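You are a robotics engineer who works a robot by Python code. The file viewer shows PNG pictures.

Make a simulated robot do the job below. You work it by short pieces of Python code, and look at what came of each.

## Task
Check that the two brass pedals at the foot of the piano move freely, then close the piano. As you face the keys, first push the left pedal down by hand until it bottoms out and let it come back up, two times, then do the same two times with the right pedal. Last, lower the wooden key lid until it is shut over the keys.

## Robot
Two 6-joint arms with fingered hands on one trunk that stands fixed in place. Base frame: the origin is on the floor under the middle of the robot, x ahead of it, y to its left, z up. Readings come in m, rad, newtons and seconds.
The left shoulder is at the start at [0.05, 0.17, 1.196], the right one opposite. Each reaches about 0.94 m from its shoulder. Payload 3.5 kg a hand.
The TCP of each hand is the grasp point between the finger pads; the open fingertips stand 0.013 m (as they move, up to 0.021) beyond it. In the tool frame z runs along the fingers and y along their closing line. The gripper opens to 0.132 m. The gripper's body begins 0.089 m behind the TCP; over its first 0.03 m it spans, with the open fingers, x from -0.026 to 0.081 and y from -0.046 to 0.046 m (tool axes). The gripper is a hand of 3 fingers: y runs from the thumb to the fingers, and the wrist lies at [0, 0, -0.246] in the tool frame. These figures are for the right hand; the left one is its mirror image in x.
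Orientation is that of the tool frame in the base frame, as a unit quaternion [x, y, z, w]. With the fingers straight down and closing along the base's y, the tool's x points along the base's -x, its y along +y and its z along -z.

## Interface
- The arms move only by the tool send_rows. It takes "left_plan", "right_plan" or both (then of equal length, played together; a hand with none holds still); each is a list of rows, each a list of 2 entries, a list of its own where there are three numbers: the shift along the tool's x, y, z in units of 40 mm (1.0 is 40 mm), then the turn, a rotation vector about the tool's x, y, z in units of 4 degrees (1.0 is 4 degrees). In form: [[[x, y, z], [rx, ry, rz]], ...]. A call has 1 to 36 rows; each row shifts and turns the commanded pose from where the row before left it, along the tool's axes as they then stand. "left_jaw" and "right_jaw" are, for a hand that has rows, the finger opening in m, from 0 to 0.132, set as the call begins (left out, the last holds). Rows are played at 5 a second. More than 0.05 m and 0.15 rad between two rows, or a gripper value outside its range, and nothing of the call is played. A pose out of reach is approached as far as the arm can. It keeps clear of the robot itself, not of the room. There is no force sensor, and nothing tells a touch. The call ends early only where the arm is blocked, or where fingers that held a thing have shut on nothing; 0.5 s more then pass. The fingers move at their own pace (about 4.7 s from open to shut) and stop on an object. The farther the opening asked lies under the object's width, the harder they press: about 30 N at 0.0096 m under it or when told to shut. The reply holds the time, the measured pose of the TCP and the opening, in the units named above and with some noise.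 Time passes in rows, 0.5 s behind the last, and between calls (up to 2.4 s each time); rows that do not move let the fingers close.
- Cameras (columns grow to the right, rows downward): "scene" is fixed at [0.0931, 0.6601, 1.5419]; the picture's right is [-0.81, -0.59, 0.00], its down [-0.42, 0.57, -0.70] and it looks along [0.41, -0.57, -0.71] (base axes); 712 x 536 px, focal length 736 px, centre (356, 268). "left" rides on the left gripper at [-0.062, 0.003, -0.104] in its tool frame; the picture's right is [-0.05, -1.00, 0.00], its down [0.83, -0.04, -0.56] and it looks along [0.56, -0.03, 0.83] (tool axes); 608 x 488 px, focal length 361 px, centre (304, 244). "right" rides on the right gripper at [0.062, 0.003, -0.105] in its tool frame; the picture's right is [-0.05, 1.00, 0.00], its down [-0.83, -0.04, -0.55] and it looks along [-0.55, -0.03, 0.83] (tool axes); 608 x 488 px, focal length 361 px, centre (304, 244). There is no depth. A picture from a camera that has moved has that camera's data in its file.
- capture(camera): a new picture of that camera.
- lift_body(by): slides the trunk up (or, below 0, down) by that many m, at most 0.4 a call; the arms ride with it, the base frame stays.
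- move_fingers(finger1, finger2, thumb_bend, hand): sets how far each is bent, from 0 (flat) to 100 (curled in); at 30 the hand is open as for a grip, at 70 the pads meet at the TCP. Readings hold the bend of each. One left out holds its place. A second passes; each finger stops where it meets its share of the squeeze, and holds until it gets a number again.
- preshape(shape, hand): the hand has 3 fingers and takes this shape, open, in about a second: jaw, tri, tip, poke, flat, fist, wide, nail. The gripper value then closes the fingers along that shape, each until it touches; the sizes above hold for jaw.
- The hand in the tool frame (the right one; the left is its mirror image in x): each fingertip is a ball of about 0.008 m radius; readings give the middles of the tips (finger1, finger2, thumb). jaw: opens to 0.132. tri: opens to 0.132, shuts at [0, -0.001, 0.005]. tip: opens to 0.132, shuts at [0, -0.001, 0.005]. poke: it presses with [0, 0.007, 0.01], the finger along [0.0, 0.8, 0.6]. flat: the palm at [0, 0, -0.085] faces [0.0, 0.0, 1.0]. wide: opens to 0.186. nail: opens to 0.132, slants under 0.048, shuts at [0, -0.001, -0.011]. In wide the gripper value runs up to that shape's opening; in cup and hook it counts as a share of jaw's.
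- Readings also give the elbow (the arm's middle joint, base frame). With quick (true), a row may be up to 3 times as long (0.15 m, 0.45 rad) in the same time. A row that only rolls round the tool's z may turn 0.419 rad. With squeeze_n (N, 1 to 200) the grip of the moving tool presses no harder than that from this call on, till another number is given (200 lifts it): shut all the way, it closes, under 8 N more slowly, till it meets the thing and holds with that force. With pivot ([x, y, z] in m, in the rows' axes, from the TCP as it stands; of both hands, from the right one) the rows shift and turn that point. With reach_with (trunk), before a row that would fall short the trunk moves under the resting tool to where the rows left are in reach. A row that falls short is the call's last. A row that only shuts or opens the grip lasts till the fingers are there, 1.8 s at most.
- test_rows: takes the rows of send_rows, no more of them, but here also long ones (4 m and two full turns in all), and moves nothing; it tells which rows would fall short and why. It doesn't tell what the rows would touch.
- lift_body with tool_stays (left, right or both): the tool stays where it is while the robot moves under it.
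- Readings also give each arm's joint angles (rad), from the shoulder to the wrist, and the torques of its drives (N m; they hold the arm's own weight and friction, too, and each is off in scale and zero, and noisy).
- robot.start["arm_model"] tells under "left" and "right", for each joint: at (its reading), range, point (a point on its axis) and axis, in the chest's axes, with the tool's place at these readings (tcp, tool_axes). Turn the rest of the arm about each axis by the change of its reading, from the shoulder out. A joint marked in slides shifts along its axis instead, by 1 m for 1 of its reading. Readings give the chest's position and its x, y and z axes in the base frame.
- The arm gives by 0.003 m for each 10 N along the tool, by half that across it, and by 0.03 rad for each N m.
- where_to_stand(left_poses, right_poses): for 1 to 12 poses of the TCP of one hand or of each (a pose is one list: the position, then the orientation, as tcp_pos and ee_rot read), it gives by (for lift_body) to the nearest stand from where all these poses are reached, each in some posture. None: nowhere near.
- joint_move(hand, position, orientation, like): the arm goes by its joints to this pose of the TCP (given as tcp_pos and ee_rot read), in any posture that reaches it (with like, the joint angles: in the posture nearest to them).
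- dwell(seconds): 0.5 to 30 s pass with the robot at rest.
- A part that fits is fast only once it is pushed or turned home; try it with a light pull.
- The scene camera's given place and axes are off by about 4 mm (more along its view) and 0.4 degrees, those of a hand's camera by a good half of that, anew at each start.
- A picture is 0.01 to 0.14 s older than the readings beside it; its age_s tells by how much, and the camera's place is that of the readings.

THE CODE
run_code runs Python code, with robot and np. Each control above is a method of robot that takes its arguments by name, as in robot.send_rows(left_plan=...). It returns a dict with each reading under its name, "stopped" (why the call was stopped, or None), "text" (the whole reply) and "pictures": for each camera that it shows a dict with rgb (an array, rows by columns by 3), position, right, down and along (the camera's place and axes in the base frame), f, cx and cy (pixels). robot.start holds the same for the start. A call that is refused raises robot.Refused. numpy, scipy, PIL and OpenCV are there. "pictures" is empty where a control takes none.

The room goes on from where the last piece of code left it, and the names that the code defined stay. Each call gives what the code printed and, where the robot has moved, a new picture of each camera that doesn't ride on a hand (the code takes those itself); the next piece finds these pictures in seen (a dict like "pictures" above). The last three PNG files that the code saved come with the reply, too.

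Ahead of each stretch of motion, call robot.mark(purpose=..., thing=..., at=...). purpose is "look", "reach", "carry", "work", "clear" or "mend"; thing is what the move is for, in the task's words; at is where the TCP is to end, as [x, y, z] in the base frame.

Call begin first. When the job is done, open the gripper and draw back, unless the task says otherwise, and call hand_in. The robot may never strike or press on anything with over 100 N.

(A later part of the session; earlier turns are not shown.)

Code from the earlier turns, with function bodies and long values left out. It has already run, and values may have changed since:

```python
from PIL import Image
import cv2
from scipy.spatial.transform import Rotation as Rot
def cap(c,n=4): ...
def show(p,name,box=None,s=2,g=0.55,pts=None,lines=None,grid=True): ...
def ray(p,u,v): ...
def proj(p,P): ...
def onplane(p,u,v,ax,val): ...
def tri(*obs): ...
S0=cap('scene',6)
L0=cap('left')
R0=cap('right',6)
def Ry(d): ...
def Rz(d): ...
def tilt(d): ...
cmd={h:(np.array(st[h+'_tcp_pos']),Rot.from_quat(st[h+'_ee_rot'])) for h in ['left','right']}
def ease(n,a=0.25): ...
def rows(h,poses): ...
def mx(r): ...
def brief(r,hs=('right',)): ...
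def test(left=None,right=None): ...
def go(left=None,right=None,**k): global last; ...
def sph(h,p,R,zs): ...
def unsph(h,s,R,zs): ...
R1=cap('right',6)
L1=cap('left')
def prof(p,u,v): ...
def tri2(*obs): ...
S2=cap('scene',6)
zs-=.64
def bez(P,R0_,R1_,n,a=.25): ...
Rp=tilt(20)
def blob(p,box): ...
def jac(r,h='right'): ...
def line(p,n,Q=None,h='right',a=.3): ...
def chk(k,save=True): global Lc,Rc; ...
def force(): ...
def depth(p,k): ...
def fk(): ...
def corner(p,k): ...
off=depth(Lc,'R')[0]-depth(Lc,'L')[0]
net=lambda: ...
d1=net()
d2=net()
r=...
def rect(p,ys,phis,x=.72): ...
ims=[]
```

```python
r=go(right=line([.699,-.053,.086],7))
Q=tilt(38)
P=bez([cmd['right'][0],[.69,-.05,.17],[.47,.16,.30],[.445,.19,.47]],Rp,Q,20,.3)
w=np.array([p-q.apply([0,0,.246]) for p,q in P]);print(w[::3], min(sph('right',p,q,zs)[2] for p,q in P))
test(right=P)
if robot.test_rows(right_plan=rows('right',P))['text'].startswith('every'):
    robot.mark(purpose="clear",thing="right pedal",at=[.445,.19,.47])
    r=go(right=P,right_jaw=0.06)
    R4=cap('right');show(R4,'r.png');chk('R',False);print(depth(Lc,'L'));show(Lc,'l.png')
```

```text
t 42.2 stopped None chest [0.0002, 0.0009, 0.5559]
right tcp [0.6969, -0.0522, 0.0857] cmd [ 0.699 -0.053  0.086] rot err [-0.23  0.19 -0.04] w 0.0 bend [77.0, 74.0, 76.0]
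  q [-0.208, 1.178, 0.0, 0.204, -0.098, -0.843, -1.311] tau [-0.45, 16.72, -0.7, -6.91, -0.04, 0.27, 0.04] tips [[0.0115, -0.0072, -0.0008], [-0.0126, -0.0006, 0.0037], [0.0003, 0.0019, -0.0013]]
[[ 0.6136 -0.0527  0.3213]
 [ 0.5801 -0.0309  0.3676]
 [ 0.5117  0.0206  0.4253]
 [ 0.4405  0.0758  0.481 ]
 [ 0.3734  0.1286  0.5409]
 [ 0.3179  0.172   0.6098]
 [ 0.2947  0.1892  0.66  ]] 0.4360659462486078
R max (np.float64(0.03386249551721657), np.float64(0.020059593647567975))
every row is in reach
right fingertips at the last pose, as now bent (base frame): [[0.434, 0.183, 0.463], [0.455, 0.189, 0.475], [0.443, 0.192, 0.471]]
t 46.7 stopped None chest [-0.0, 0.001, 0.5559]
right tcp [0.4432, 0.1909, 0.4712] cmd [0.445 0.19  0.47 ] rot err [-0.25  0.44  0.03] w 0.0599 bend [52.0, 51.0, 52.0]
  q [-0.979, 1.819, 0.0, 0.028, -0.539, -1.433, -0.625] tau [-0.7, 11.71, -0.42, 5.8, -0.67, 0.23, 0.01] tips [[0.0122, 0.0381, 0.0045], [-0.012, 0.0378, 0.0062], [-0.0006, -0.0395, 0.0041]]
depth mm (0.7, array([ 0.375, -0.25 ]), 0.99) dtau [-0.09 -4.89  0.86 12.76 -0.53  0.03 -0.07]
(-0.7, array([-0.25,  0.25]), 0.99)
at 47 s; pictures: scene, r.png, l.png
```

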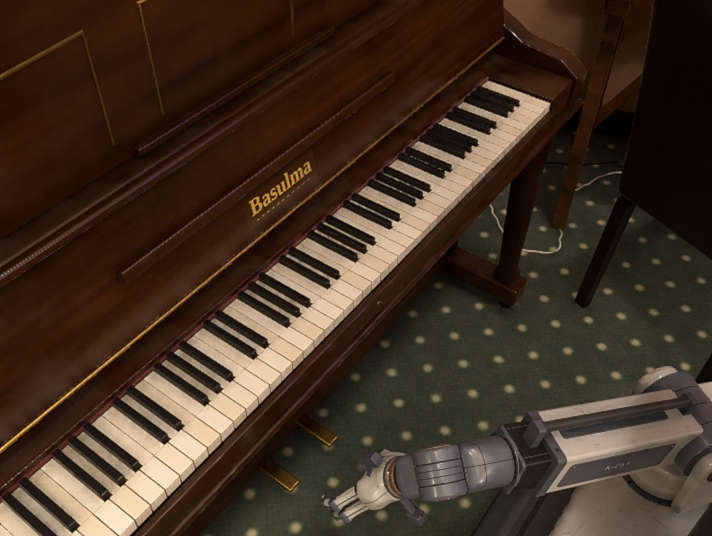

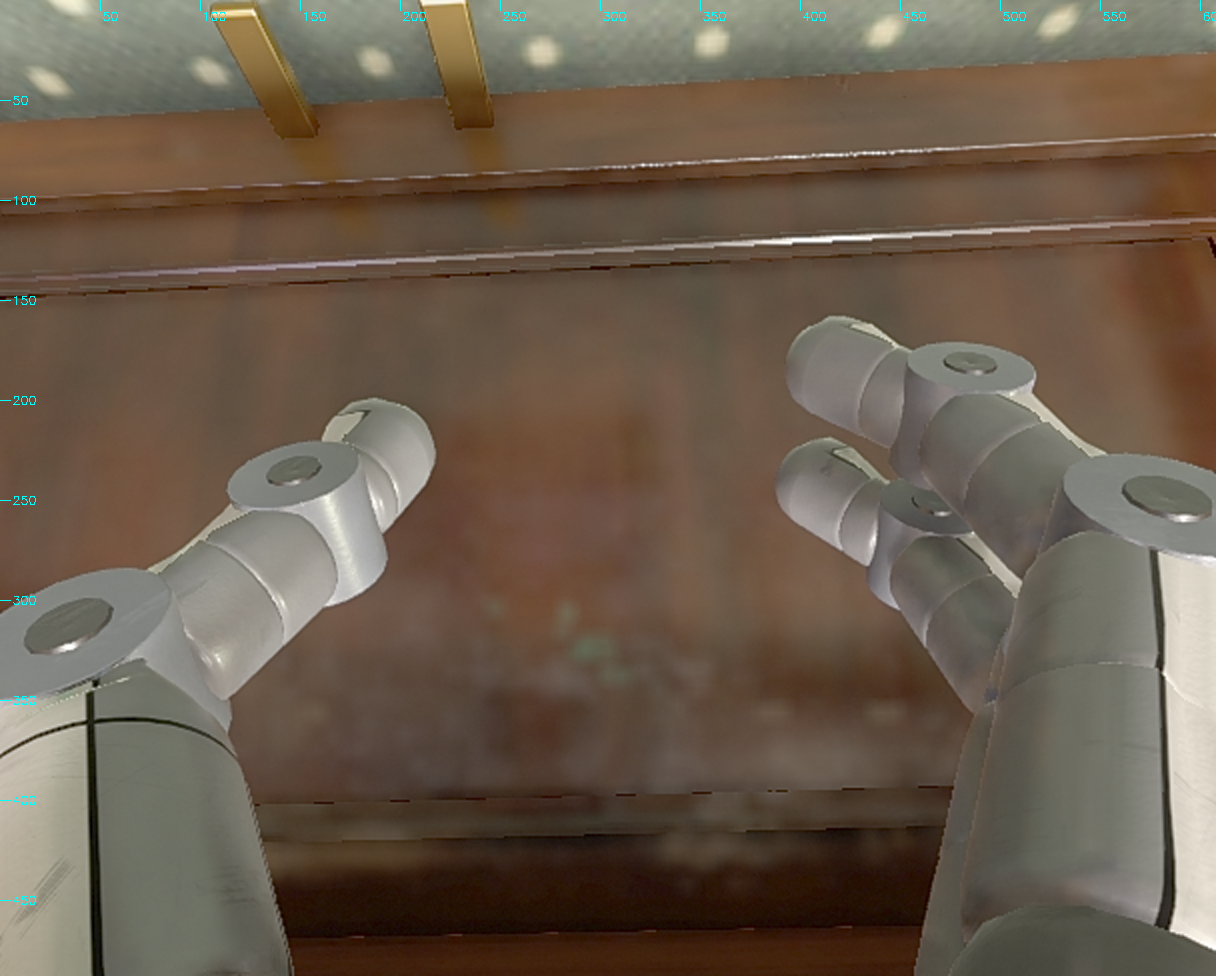

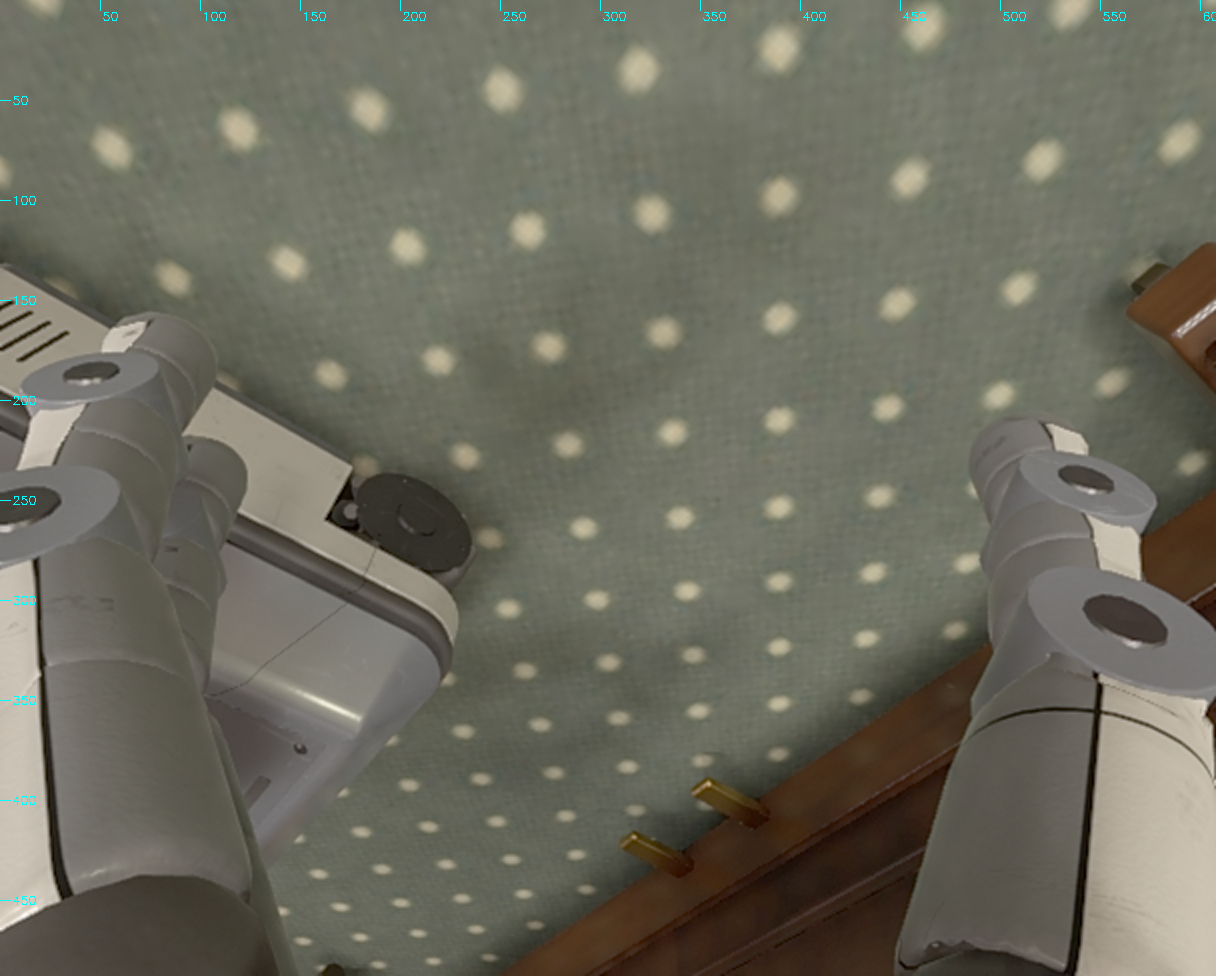

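```python
robot.mark(purpose="reach",thing="wooden key lid",at=[.70,.2,1.0])
r=robot.lift_body(by=0.4);last=r
for h in cmd: cmd[h]=(cmd[h][0]+[0,0,.4],cmd[h][1])
zs+=.4
brief(r,['left','right'])
S5=cap('scene',6);R5=cap('right',8);L5=cap('left',6)
show(R5,'r.png');show(L5,'l.png');show(R5,'r2.png',(240,360,400,488),7)
```

```text
t 52.2 stopped None chest [-0.0003, 0.0013, 0.9527]
left tcp [0.1556, 0.5739, 0.8623] cmd [0.1582 0.5739 0.8622] rot err [ 0.1  -0.05 -0.28] w 0.1315 bend [30.0, 30.0, 30.0]
  q [1.312, 1.934, 0.0, 0.024, 0.0, -1.93, 2.435] tau [-0.57, 8.0, 0.31, 6.7, -0.16, -0.02, -0.01] tips [[-0.0111, 0.0746, 0.0048], [0.0117, 0.0741, 0.0046], [-0.0003, -0.0752, 0.0036]]
right tcp [0.4434, 0.1912, 0.8716] cmd [0.445 0.19  0.87 ] rot err [-0.25  0.44  0.03] w 0.0599 bend [52.0, 51.0, 52.0]
  q [-0.979, 1.826, 0.0, 0.03, -0.538, -1.44, -0.628] tau [0.3, 12.59, -0.65, 6.07, -0.55, 0.28, -0.02] tips [[0.0122, 0.0381, 0.0045], [-0.012, 0.0378, 0.0062], [-0.0006, -0.0395, 0.0041]]
at 52 s; pictures: scene, r.png, l.png, r2.png
```

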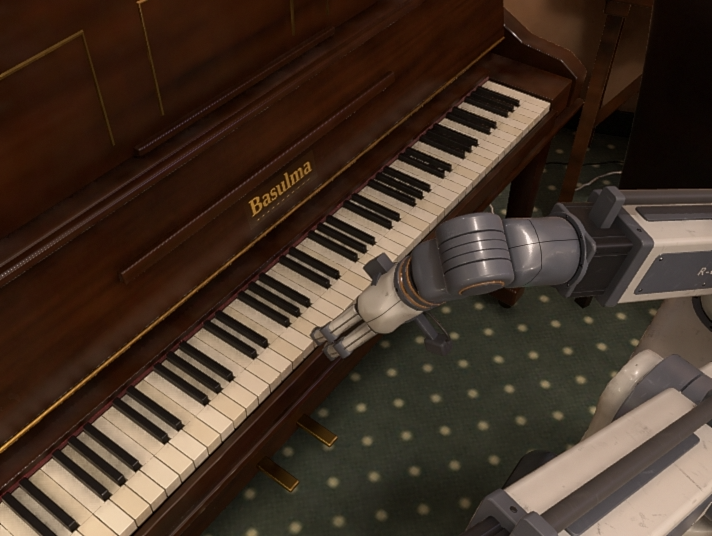

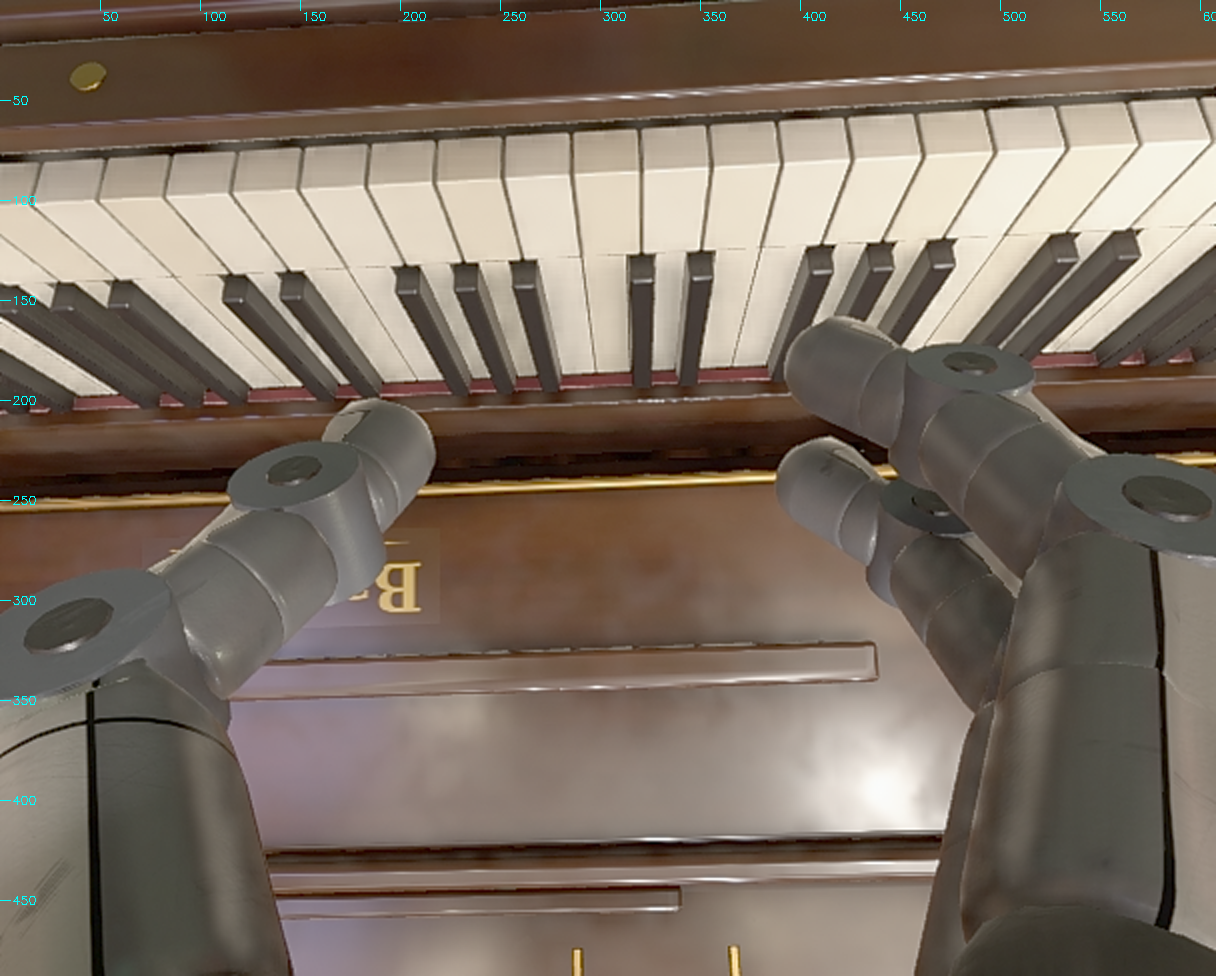

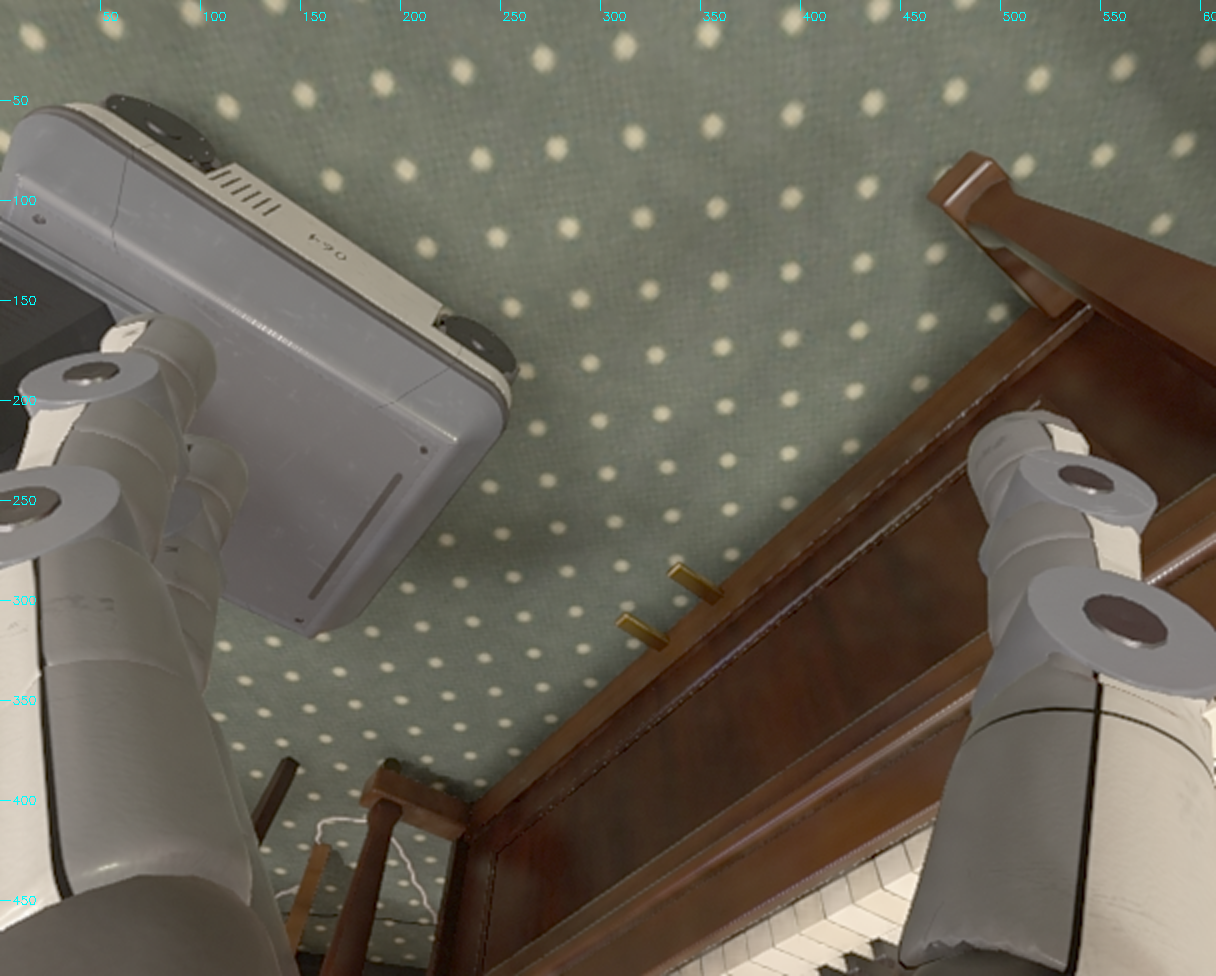

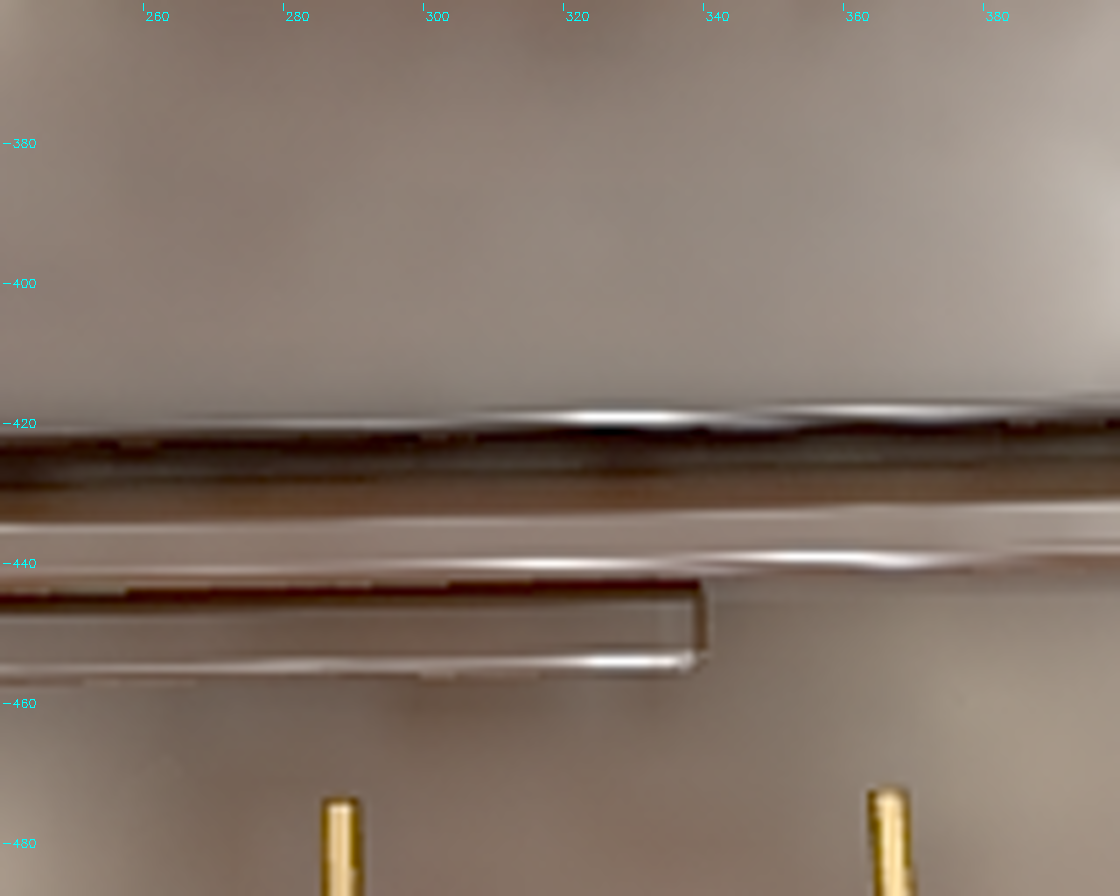

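```python
print(R5['position'])
print('gold',tri((R5,288,474),(R1,388,471.5)),tri2((R5,288,474),(R1,388,470.5),(R0,376,369.5)))
print('rail L top',tri((R5,339,454),(R1,439,444.5)),tri2((R5,339,454),(R1,439,444.5),(R0,380,349)))
print('hinge',tri2((R0,380,206.5),(R1,300,257),(R5,300,242)))
print('ledge top',tri2((R0,380,254),(R1,300,330),(R5,300,343.5)),'bot',tri2((R0,380,243.5),(R1,300,315),(R5,300,326)))
print('B',tri((R1,306,284),(R5,211,281.5)),tri((R1,306,302),(R5,210,305)))
print('lock',tri((R1,237.5,98.5),(R5,44,38)))
print('slip top front',tri2((R1,300,101.8),(R5,300,49)))
print('key top front',tri2((R1,300,122),(R5,300,86)))
print('black top front',tri2((R1,320,160),(R5,320,141)))
ims=[]
for p,ys,ph in [(R0,np.linspace(-.12,-.25,330),(54,41)),(R1,np.linspace(.15,.26,330),(76,64)),(R5,np.linspace(.15,.28,330),(106,94))]:
    phis=np.linspace(*ph,800);a=rect(p,ys,phis);a=(255*(a.clip(0)/255)**.5).clip(0,255).astype(np.uint8).copy()
    for k in range(ph[1]+1,ph[0]):
        y=int(np.argmin(abs(phis-k)));cv2.line(a,(0,y),(12,y),(0,255,255));cv2.putText(a,str(k),(14,y+4),0,.45,(0,255,255))
    ims.append(a)
Image.fromarray(np.hstack(ims)).save('prof.png')
# rays in the x-z plane
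def xz(name,obs,x0=.66,x1=.78,z0=.94,z1=1.03,s=9000):
    im=np.full((int((z1-z0)*s),int((x1-x0)*s),3),255,np.uint8);T=lambda q:(int((q[0]-x0)*s),int((z1-q[1])*s))
    for x in np.arange(x0,x1,.01): cv2.line(im,T((x,z0)),T((x,z1)),(225,)*3);cv2.putText(im,'%.2f'%x,(T((x,z1))[0]+2,12),0,.4,(0,0,0))
    for z in np.arange(z0,z1,.01): cv2.line(im,T((x0,z)),T((x1,z)),(225,)*3);cv2.putText(im,'%.2f'%z,(2,T((x0,z))[1]-2),0,.4,(0,0,0))
    for p,u,vs,col in obs:
        for v in vs:
            c,d=prof(p,u,v);cv2.line(im,T(c+d*.01),T(c+d*.9),col,1,cv2.LINE_AA)
    Image.fromarray(im).save(name)
xz('xz.png',[(R0,380,[306.5,315,326,341.5,349,355],(255,0,0)),(R1,400,[400,413,420.5,431,435,446,450],(0,150,0)),(R5,320,[419.5,421.5,427.5,433,440,442.5,445,454],(0,0,255))])
```

```text
[0.3302 0.1948 0.9151]
gold (array([0.7594, 0.1586, 1.0212]), [array([0.7, 0.4]), array([-0.9, -0.4])]) (array([0.757 , 1.0205]), [0.4, -0.7, 0.4])
rail L top (array([0.7491, 0.2118, 1.0017]), [array([0.6, 0.3]), array([-0.7, -0.2])]) (array([0.748 , 1.0016]), [0.3, -0.7, 0.4])
hinge (array([0.6883, 0.7917]), [0.0, -0.0, 0.0])
ledge top (array([0.7002, 0.8943]), [0.4, -0.6, 0.3]) bot (array([0.6955, 0.8776]), [0.2, -0.3, 0.1])
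B (array([0.6998, 0.0844, 0.8281]), [array([-0.3, -0.2]), array([0.4, 0.2])]) (array([0.7049, 0.0835, 0.8522]), [array([-0.6, -0.3]), array([0.7, 0.3])])
lock (array([0.5139, 0.0148, 0.6961]), [array([-0.6, -0.7]), array([1.5, 1.1])])
slip top front (array([0.5144, 0.717 ]), [0.0, -0.0])
key top front (array([0.5313, 0.7318]), [-0.0, 0.0])
black top front (array([0.5705, 0.75  ]), [0.0, -0.0])
at 52 s; pictures: prof.png, xz.png
```

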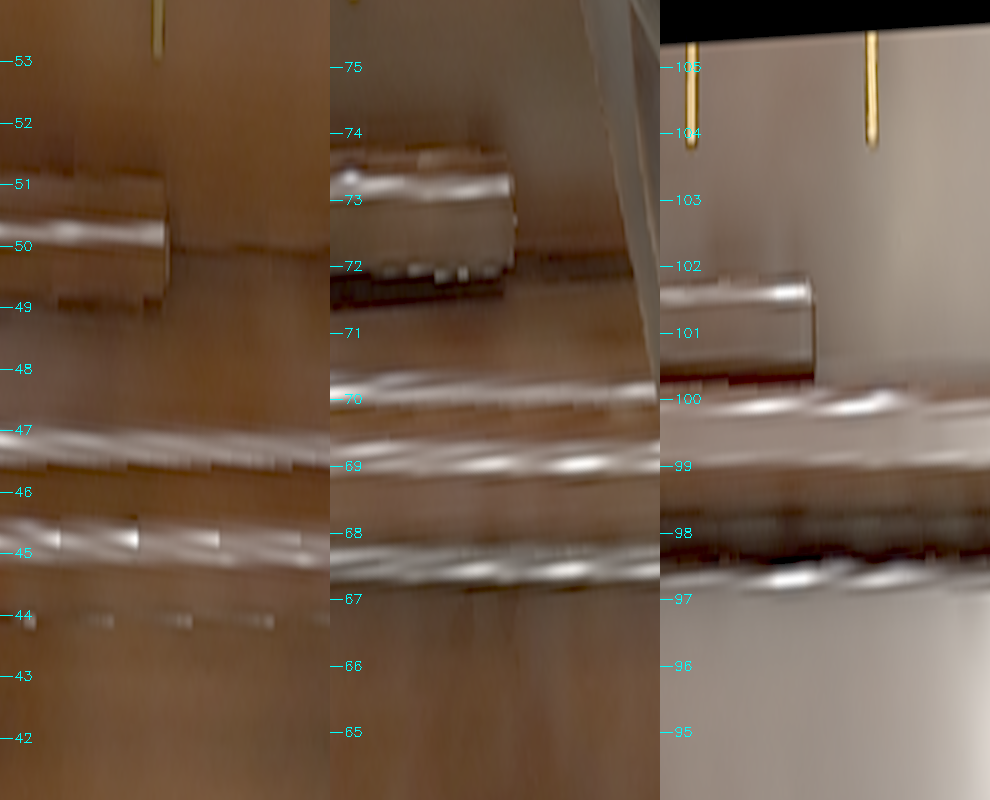

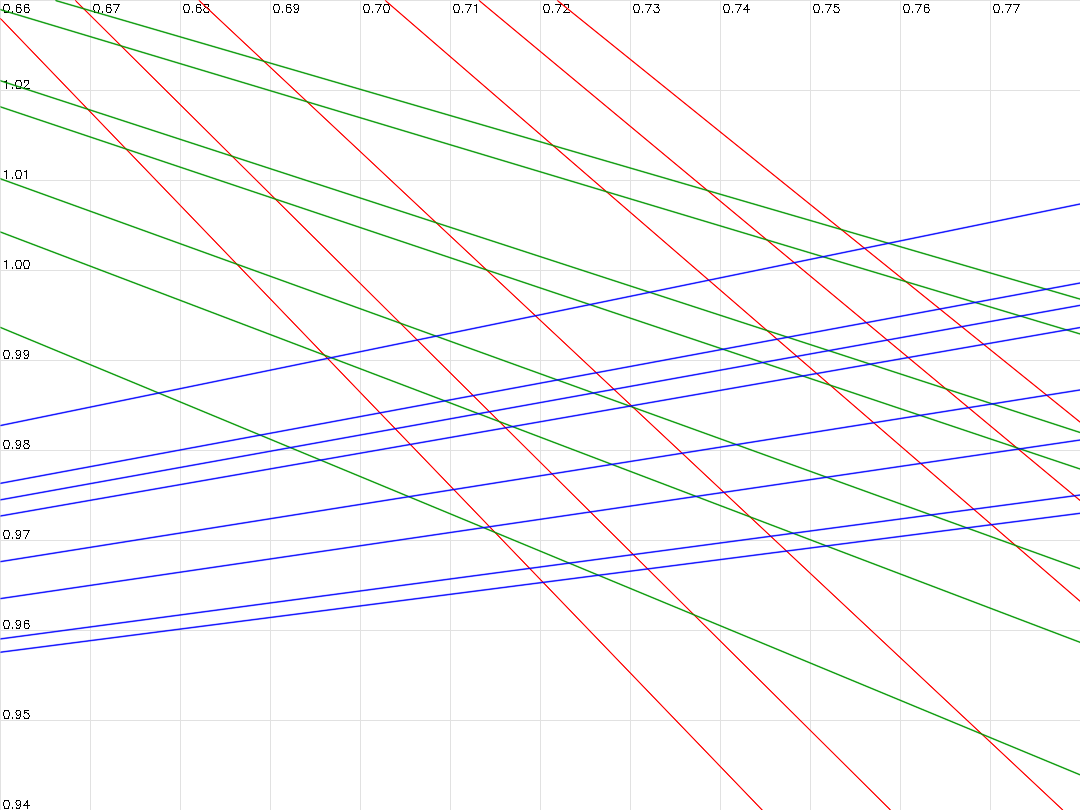

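```python
camT=dict(position=np.array([.062,.003,-.105]),right=np.array([-.0518,.9986,.001]),down=np.array([-.8311,-.0426,-.5544]),along=np.array([-.5537,-.0296,.8322]),f=360.6,cx=304,cy=244)
for b,f,t in [(30,[(565.5,184),(602,254)],[(56,240),(32,314)]),(52,[(484.5,181.5),(583.5,249.5)],[(147,235),(34,312)]),(73,[(362,183),(458.5,235)],[(246.5,230),(131,287)])]:
    print(b,[onplane(camT,*uv,0,.0225)[1:] for uv in f],[onplane(camT,*uv,0,.0115)[1:] for uv in t])
H=np.array([.6883,.7917])
def lidpt(a,r_,n):
    a=np.radians(a);return H+r_*np.array([-np.cos(a),np.sin(a)])+n*np.array([np.sin(a),np.cos(a)])
def Rl(e):
    e=np.radians(e);return Rot.from_matrix(np.array([[0,1,0],[np.sin(e),0,np.cos(e)],[np.cos(e),0,-np.sin(e)]]).T)
for Y in [.19,.24]:
    X3=lambda q:np.array([q[0],Y,q[1]])
    P=bez([cmd['right'][0],[.5,Y,.97],[.675,Y,.99]],cmd['right'][1],Rl(18),14)
    P+=[(X3(lidpt(a,.186,-.011)),Rl(e)) for a,e in [(102,18),(85,3),(70,-10),(50,-10),(30,-10),(10,-10),(-10,-10),(-19,-10)]]+[(np.array([.45,Y,.71]),Rl(-10))]
    test(right=P)
    P=P[:17]+[(X3(lidpt(a,.186,-.011)),Rl(e)) for a,e in [(50,-10),(30,-5),(10,0),(-10,0),(-19,0)]]+[(np.array([.45,Y,.71]),Rl(0))]
    test(right=P)
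```

```text
30 [array([ 0.0642, -0.0243]), array([ 0.0537, -0.0529])] [array([-0.068 , -0.0219]), array([-0.0561, -0.0509])]
52 [array([ 0.0463, -0.0208]), array([ 0.0514, -0.0513])] [array([-0.0428, -0.0213]), array([-0.056 , -0.0503])]
73 [array([ 0.016 , -0.0182]), array([ 0.0314, -0.0448])] [array([-0.0154, -0.021 ]), array([-0.0383, -0.0434])]
R max (np.float64(0.06688331973633782), np.float64(0.26179938779914974))
right hand would fall short: row 20, 21, 22, 23 (row 20: the arm would meet the robot's body; short by 0.03 m and 0.0 rad; no clear posture reaches the last pose from here; with reach_with the robot looks for a place from which the rows are in reach)
right fingertips at the last pose, as now bent (base frame): [[0.446, 0.203, 0.749], [0.447, 0.179, 0.749], [0.459, 0.191, 0.673]]
R max (np.float64(0.06688331973633782), np.float64(0.26179938779914974))
right hand would fall short: row 21, 22, 23 (row 21: the arm would meet the robot's body; short by 0.059 m and 0.0 rad; no clear posture reaches the last pose from here; it does with the tool turned by [0.0, 0.524, 0.0] rad about the base axes; with reach_with the robot looks for a place from which the rows are in reach)
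right fingertips at the last pose, as now bent (base frame): [[0.453, 0.203, 0.749], [0.454, 0.179, 0.749], [0.452, 0.191, 0.672]]
R max (np.float64(0.06688331973633782), np.float64(0.26179938779914974))
right hand would fall short: row 20, 21, 22, 23 (row 20: the arm would meet the robot's body; short by 0.021 m and 0.0 rad; no clear posture reaches the last pose from here; with reach_with the robot looks for a place from which the rows are in reach)
right fingertips at the last pose, as now bent (base frame): [[0.447, 0.253, 0.749], [0.448, 0.229, 0.749], [0.459, 0.241, 0.673]]
R max (np.float64(0.06688331973633782), np.float64(0.26179938779914974))
right hand would fall short: row 21, 22, 23 (row 21: the arm would meet the robot's body; short by 0.043 m and 0.0 rad; the last pose is in reach with the trunk moved by -0.4 m; with reach_with the robot looks for a place from which the rows are in reach)
right fingertips at the last pose, as now bent (base frame): [[0.453, 0.253, 0.749], [0.454, 0.229, 0.749], [0.452, 0.241, 0.672]]
at 52 s; pictures: scene
```

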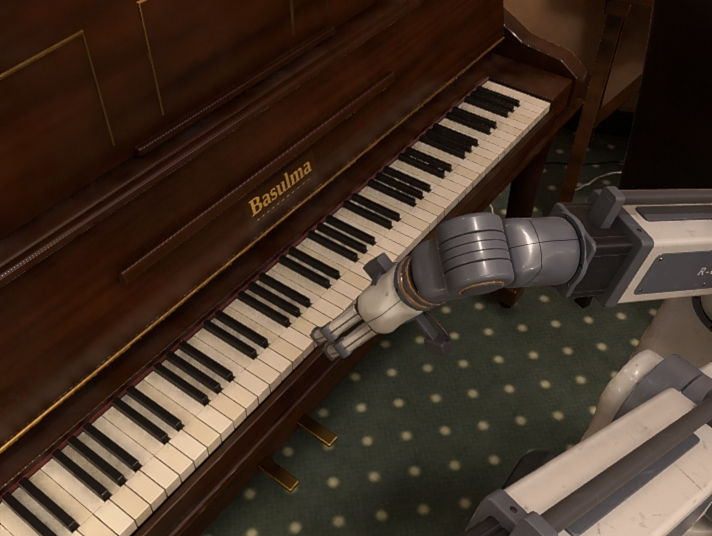

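```python
show(L1,'l.png',(470,80,608,300),5);show(L0,'l0.png',(0,0,160,130),6)
for uv in [(555,112),(556,117),(552.5,99),(571,79.5),(549.5,103)]: print(uv,onplane(S2,*uv,0,.514),onplane(S2,*uv,0,.526))
```

```text
(555, 112) [ 0.514  -0.6058  0.7071] [ 0.526  -0.6419  0.6833]
(556, 117) [ 0.514  -0.619   0.6881] [ 0.526  -0.6554  0.6637]
(552.5, 99) [ 0.514  -0.5739  0.7537] [ 0.526  -0.609   0.7313]
(571, 79.5) [ 0.514  -0.6588  0.7555] [ 0.526  -0.6964  0.7331]
(549.5, 103) [ 0.514  -0.5616  0.751 ] [ 0.526  -0.5964  0.7285]
at 52 s; pictures: l.png, l0.png
```

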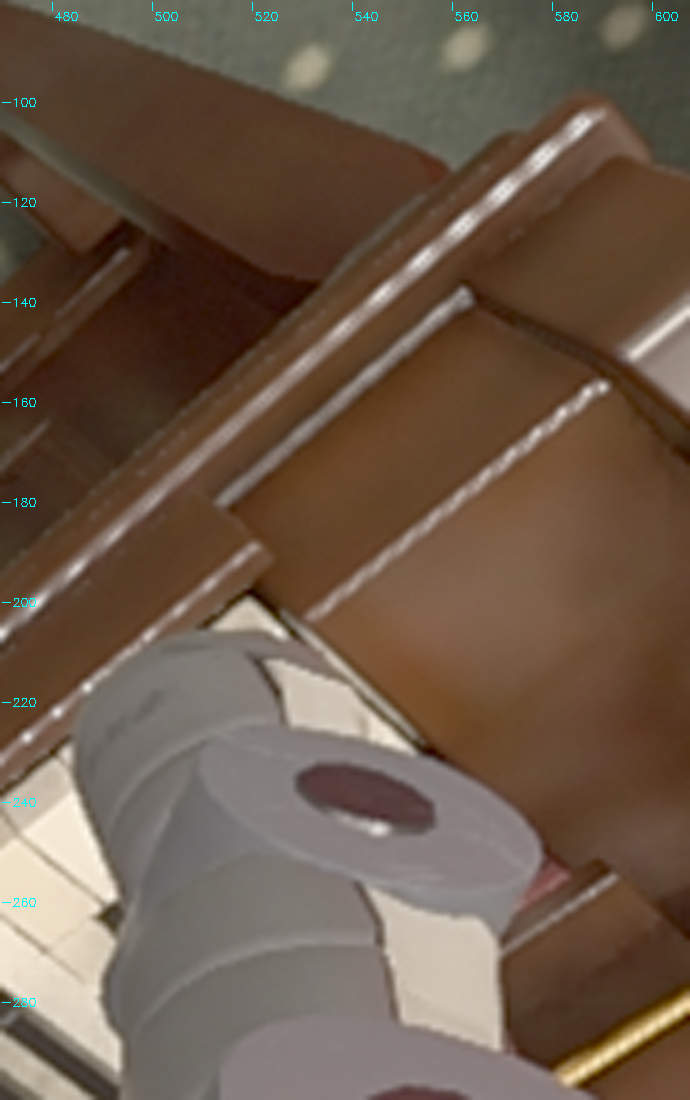

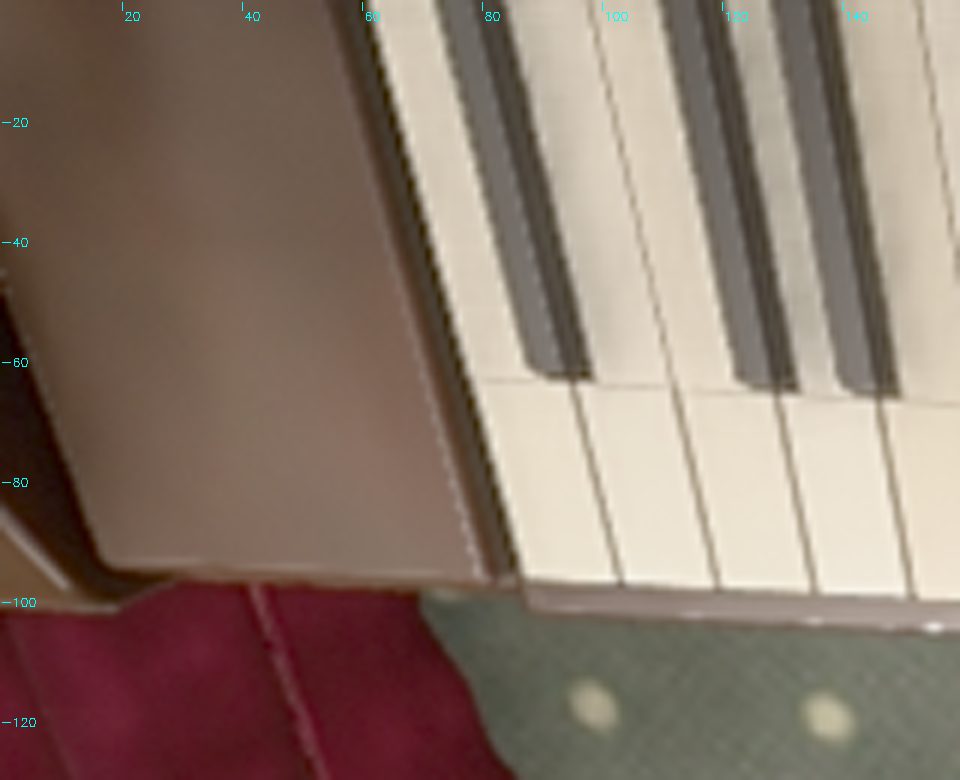

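```python
print('block top front inner',tri((L1,531,203),(L0,80,95.5)))
print('block top front outer',tri((L1,591,156),(L0,17,93.5)))
print('slip end',tri((L1,522,188.5),(L0,88,101.5)))
print('cheek front top',tri((L1,594,151),(L0,12,98)))
print('block bottom',onplane(L1,563,138.5,0,.527),onplane(L1,513,180,0,.527))
print('moulding',onplane(L1,590,102,2,.665),onplane(L1,590,102,2,.675))
print('hinge',onplane(L1,595,287.5,0,.6883))
def Ru(e): return Rl(e)*Rot.from_euler('z',180,degrees=True)   # thumb on top, fingers below
Y=.678
X3=lambda q:np.array([q[0],Y,q[1]])
P=bez([cmd['left'][0],[.35,.68,.97],[.63,.715,1.0]],cmd['left'][1],Ru(18),20)
P+=[(X3(lidpt(a,.186,-.011)),Ru(e)) for a,e in [(102,18),(85,3),(70,-10),(50,-10),(30,-10),(10,-10),(-10,-10),(-19,-10)]]+[(np.array([.42,Y,.71]),Ru(-10))]
test(left=P)
```

```text
block top front inner (array([0.5256, 0.6363, 0.7418]), [array([ 0.7, -0.1]), array([0.7, 0.2])])
block top front outer (array([0.5243, 0.7252, 0.7443]), [array([ 0.6, -0.1]), array([0.5, 0.1])])
slip end (array([0.5126, 0.6413, 0.7189]), [array([-0.4,  0.1]), array([-0.4, -0.2])])
cheek front top (array([0.5184, 0.7311, 0.7479]), [array([ 1.4, -0.2]), array([1.3, 0.3])])
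block bottom [0.527  0.7286 0.6731] [0.527  0.6433 0.6713]
moulding [0.515  0.7827 0.665 ] [0.5077 0.7798 0.675 ]
hinge [0.6883 0.6111 0.7892]
L max (np.float64(0.09685673612153035), np.float64(0.26179938779914963))
every row is in reach
left fingertips at the last pose, as now bent (base frame): [[0.436, 0.689, 0.639], [0.436, 0.665, 0.639], [0.409, 0.677, 0.786]]
at 52 s; pictures: scene
```

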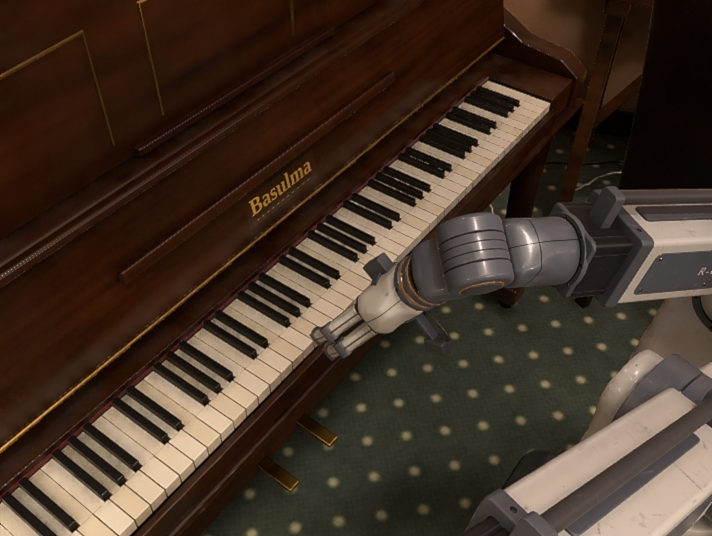

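```python
robot.mark(purpose="reach",thing="wooden key lid",at=[.715,.683,.978])
P=bez([cmd['left'][0],[.36,.66,.97],[.635,.705,1.002]],cmd['left'][1],Ru(18),18,.3)
test(left=P)
r=go(left=P,left_jaw=0.05)
L6=cap('left',8);print(L6['position'])
show(L6,'l.png')
```

```text
L max (np.float64(0.03670740785279652), np.float64(0.09780788795880052))
every row is in reach
left fingertips at the last pose, as now bent (base frame): [[0.615, 0.716, 0.931], [0.615, 0.692, 0.932], [0.66, 0.705, 1.074]]
t 56.8 stopped None chest [0.0, 0.0015, 0.9527]
left tcp [0.6323, 0.7057, 1.0031] cmd [0.635 0.705 1.002] rot err [-0.23 -0.05  0.04] w 0.0496 bend [55.0, 55.0, 55.0]
  q [0.995, 1.768, 0.0, 0.23, 1.103, -1.107, 1.976] tau [0.17, 14.04, 0.55, 3.18, 0.45, 0.28, -0.06] tips [[-0.0122, 0.0331, 0.0053], [0.012, 0.0329, 0.0055], [0.0005, -0.0344, 0.0036]]
[0.5317 0.7672 1.0329]
at 57 s; pictures: scene, l.png
```

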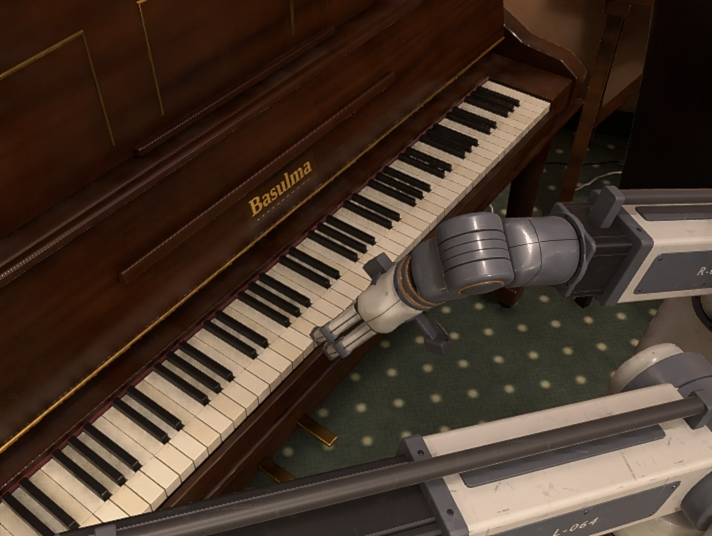

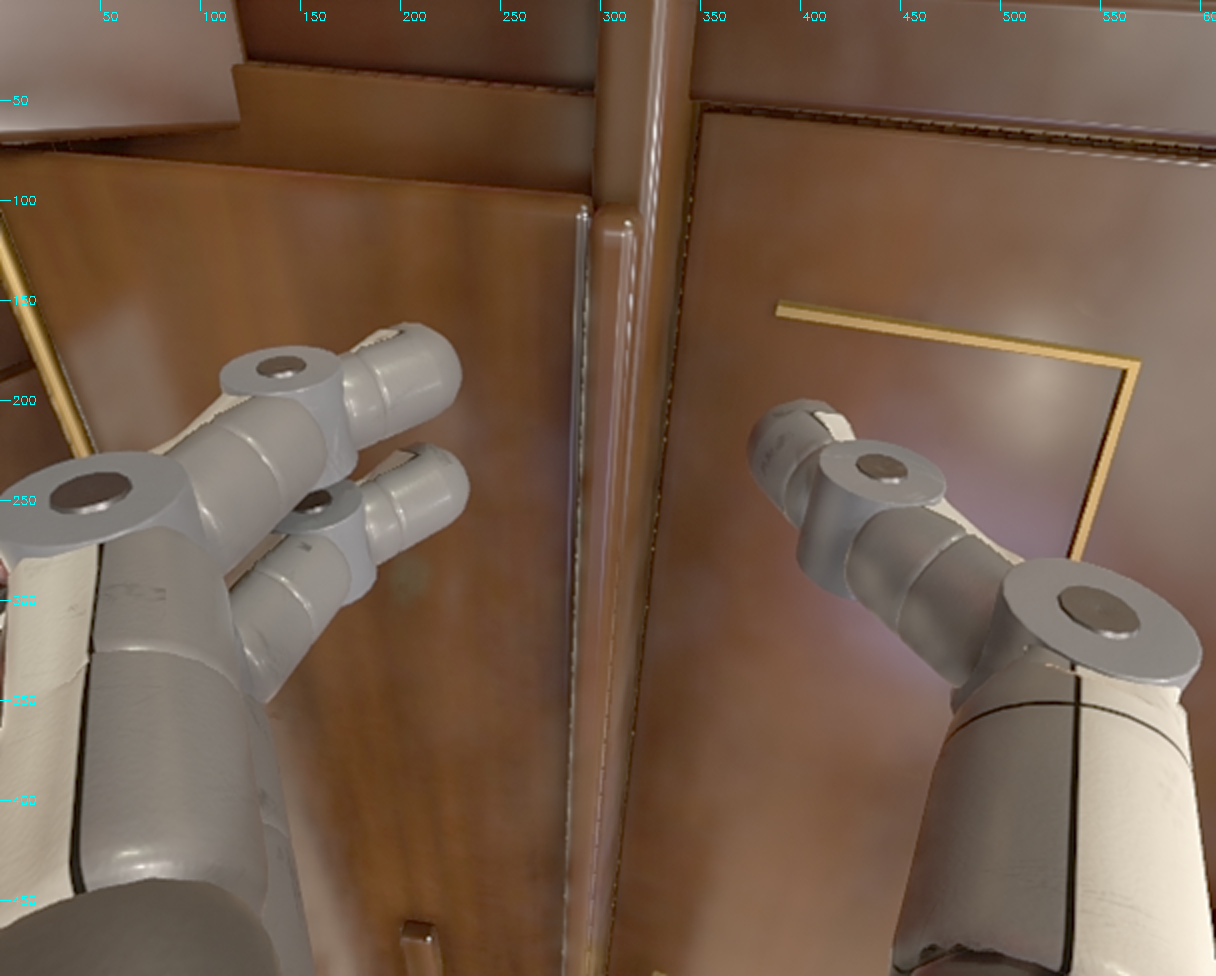

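```python
show(L6,'l.png',(250,60,360,150),10)
# lid end plane: from the hinge end and board edge
for uv in [(60,80),(150,87),(250,96),(285,100)]:
    d=ray(L6,*uv);n=np.array([.978,0,-.208]);t=(0.003-(L6['position']-[H[0],0,H[1]])@n)/(d@n);print(L6['position']+t*d)
print('hinge',tri2((R0,380,206.5),(R5,300,242),(L6,20,167)))
print('gold',tri2((R5,288,474),(R0,376,369.5),(L6,388,154)))
print('board hl',tri2((R5,320,419.5),(L6,291,120)),'lip hl',tri2((R5,320,440),(R0,380,315),(L6,313,125)),'C',tri2((R0,380,326),(L6,326,70)))
def side(p,y,name,x0=.68,x1=.78,z0=.92,z1=1.01,s=10000):
    X,Z=np.meshgrid(np.arange(x0,x1,1/s),np.arange(z1,z0,-1/s));D=np.stack([X,X*0+y,Z],-1)-p['position'];z=D@p['along']
    a=cv2.remap(p['rgb'].astype(np.float32),(p['cx']+p['f']*(D@p['right'])/z).astype(np.float32),(p['cy']+p['f']*(D@p['down'])/z).astype(np.float32),cv2.INTER_CUBIC)
    im=(255*(a.clip(0)/255)**.5).clip(0,255).astype(np.uint8).copy();T=lambda q:(int((q[0]-x0)*s),int((z1-q[1])*s))
    for x in np.arange(x0,x1,.01):
        cv2.putText(im,'%.2f'%x,(T((x,z1))[0]+2,12),0,.4,(0,255,255))
        for z in np.arange(z0,z1,.01): cv2.circle(im,T((x,z)),1,(0,255,255))
    for z in np.arange(z0,z1,.01): cv2.putText(im,'%.2f'%z,(2,T((x0,z))[1]-2),0,.4,(0,255,255))
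    Image.fromarray(im).save(name)
side(L6,.723,'side.png')
```

```text
[0.7006 0.723  0.8351]
[0.7116 0.7232 0.8866]
[0.7234 0.7228 0.9421]
[0.7274 0.7222 0.9612]
hinge (array([0.6889, 0.7915]), [0.5, 0.1, -0.5])
gold (array([0.7569, 1.0199]), [-0.2, -0.1, 0.3])
board hl (array([0.7249, 0.9659]), [0.0, -0.0]) lip hl (array([0.716, 0.982]), [-0.5, -0.4, 0.8]) C (array([0.7342, 0.9812]), [0.0, -0.0])
at 57 s; pictures: l.png, side.png
```

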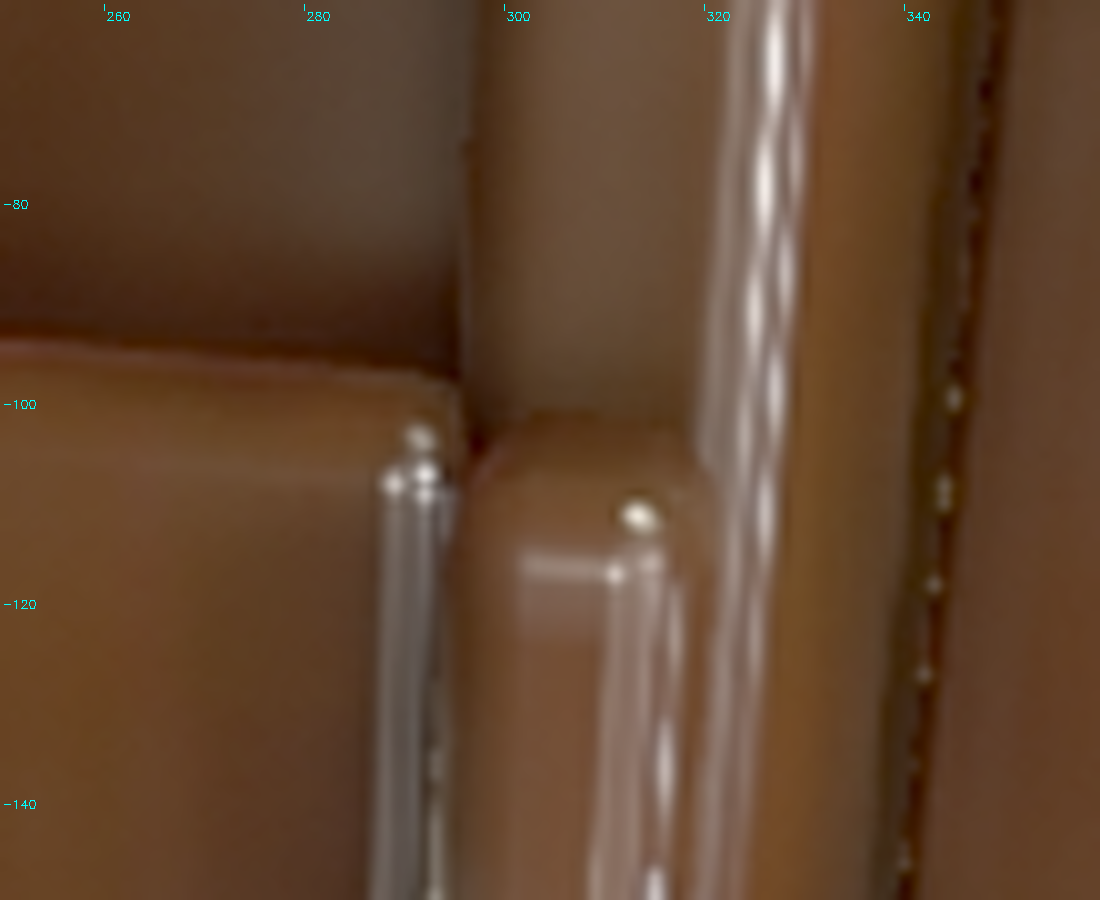

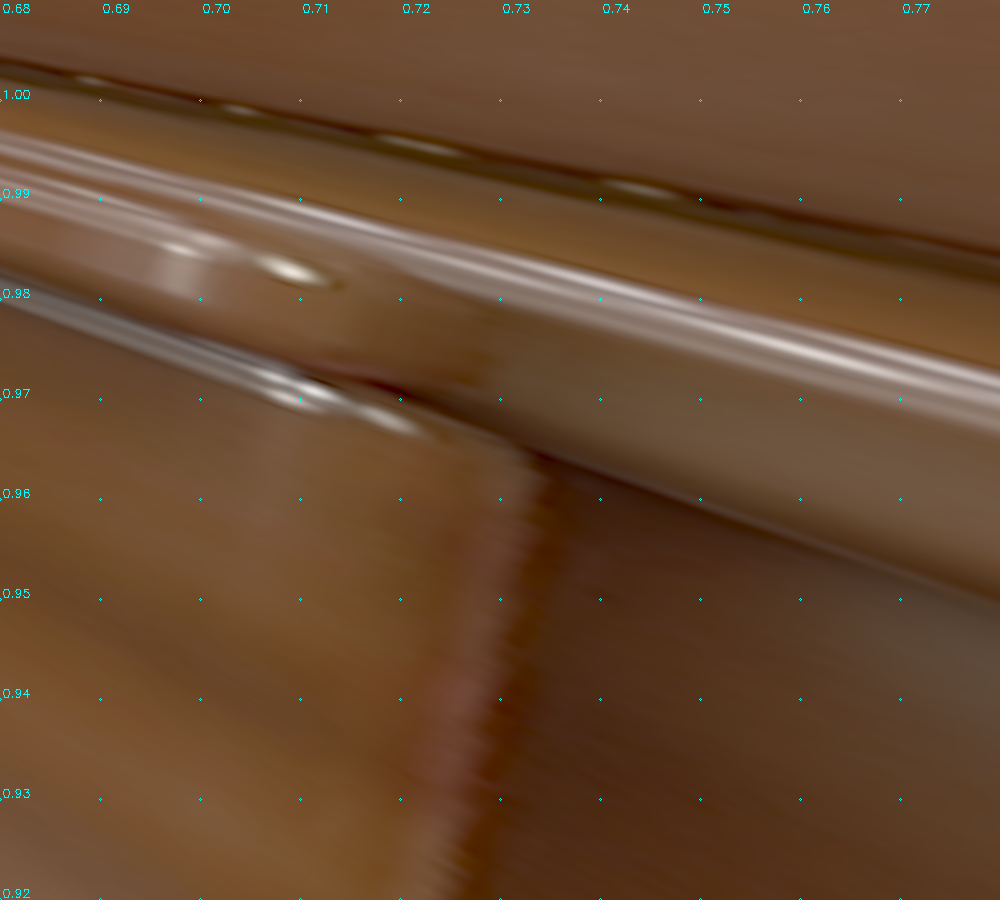

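```python
Y=.683
OFF=np.array([.0025,-.0004,-.001])
tgt=np.array([.7148,Y,.9785])
P=bez([cmd['left'][0],[.675,Y,.9885],tgt+OFF],cmd['left'][1],Ru(14),8,.45)
r=go(left=P,left_jaw=0.028)
def tipsW(r,h='left'):
    return np.array(r[h+'_tcp_pos'])+Rot.from_quat(r[h+'_ee_rot']).apply(r[h+'_fingertips'])
print(tipsW(r),jac(r,'left')[1]+r['chest position'])
L7=cap('left',6);R7=cap('right',6);print(L7['position'])
show(L7,'l.png');show(L7,'l2.png',(200,60,420,300),4)
```

```text
t 59.0 stopped None chest [-0.0004, 0.0014, 0.9528]
left tcp [0.7136, 0.6845, 0.9794] cmd [0.7173 0.6826 0.9775] rot err [-0.31 -0.16 -0.14] w 0.0286 bend [62.0, 62.0, 61.0]
  q [0.881, 1.7, 0.0, 0.253, 1.171, -0.951, 1.92] tau [-3.69, 14.26, 0.14, 3.63, 0.53, 0.34, -0.11] tips [[-0.012, 0.0226, 0.0046], [0.0121, 0.0218, 0.0053], [-0.0001, -0.0231, 0.004]]
[[0.7127 0.6964 0.9563]
 [0.7135 0.6723 0.957 ]
 [0.723  0.6847 1.0009]] [0.7125 0.6857 0.982 ]
[0.6099 0.7471 1.0005]
at 59 s; pictures: scene, l.png, l2.png
```

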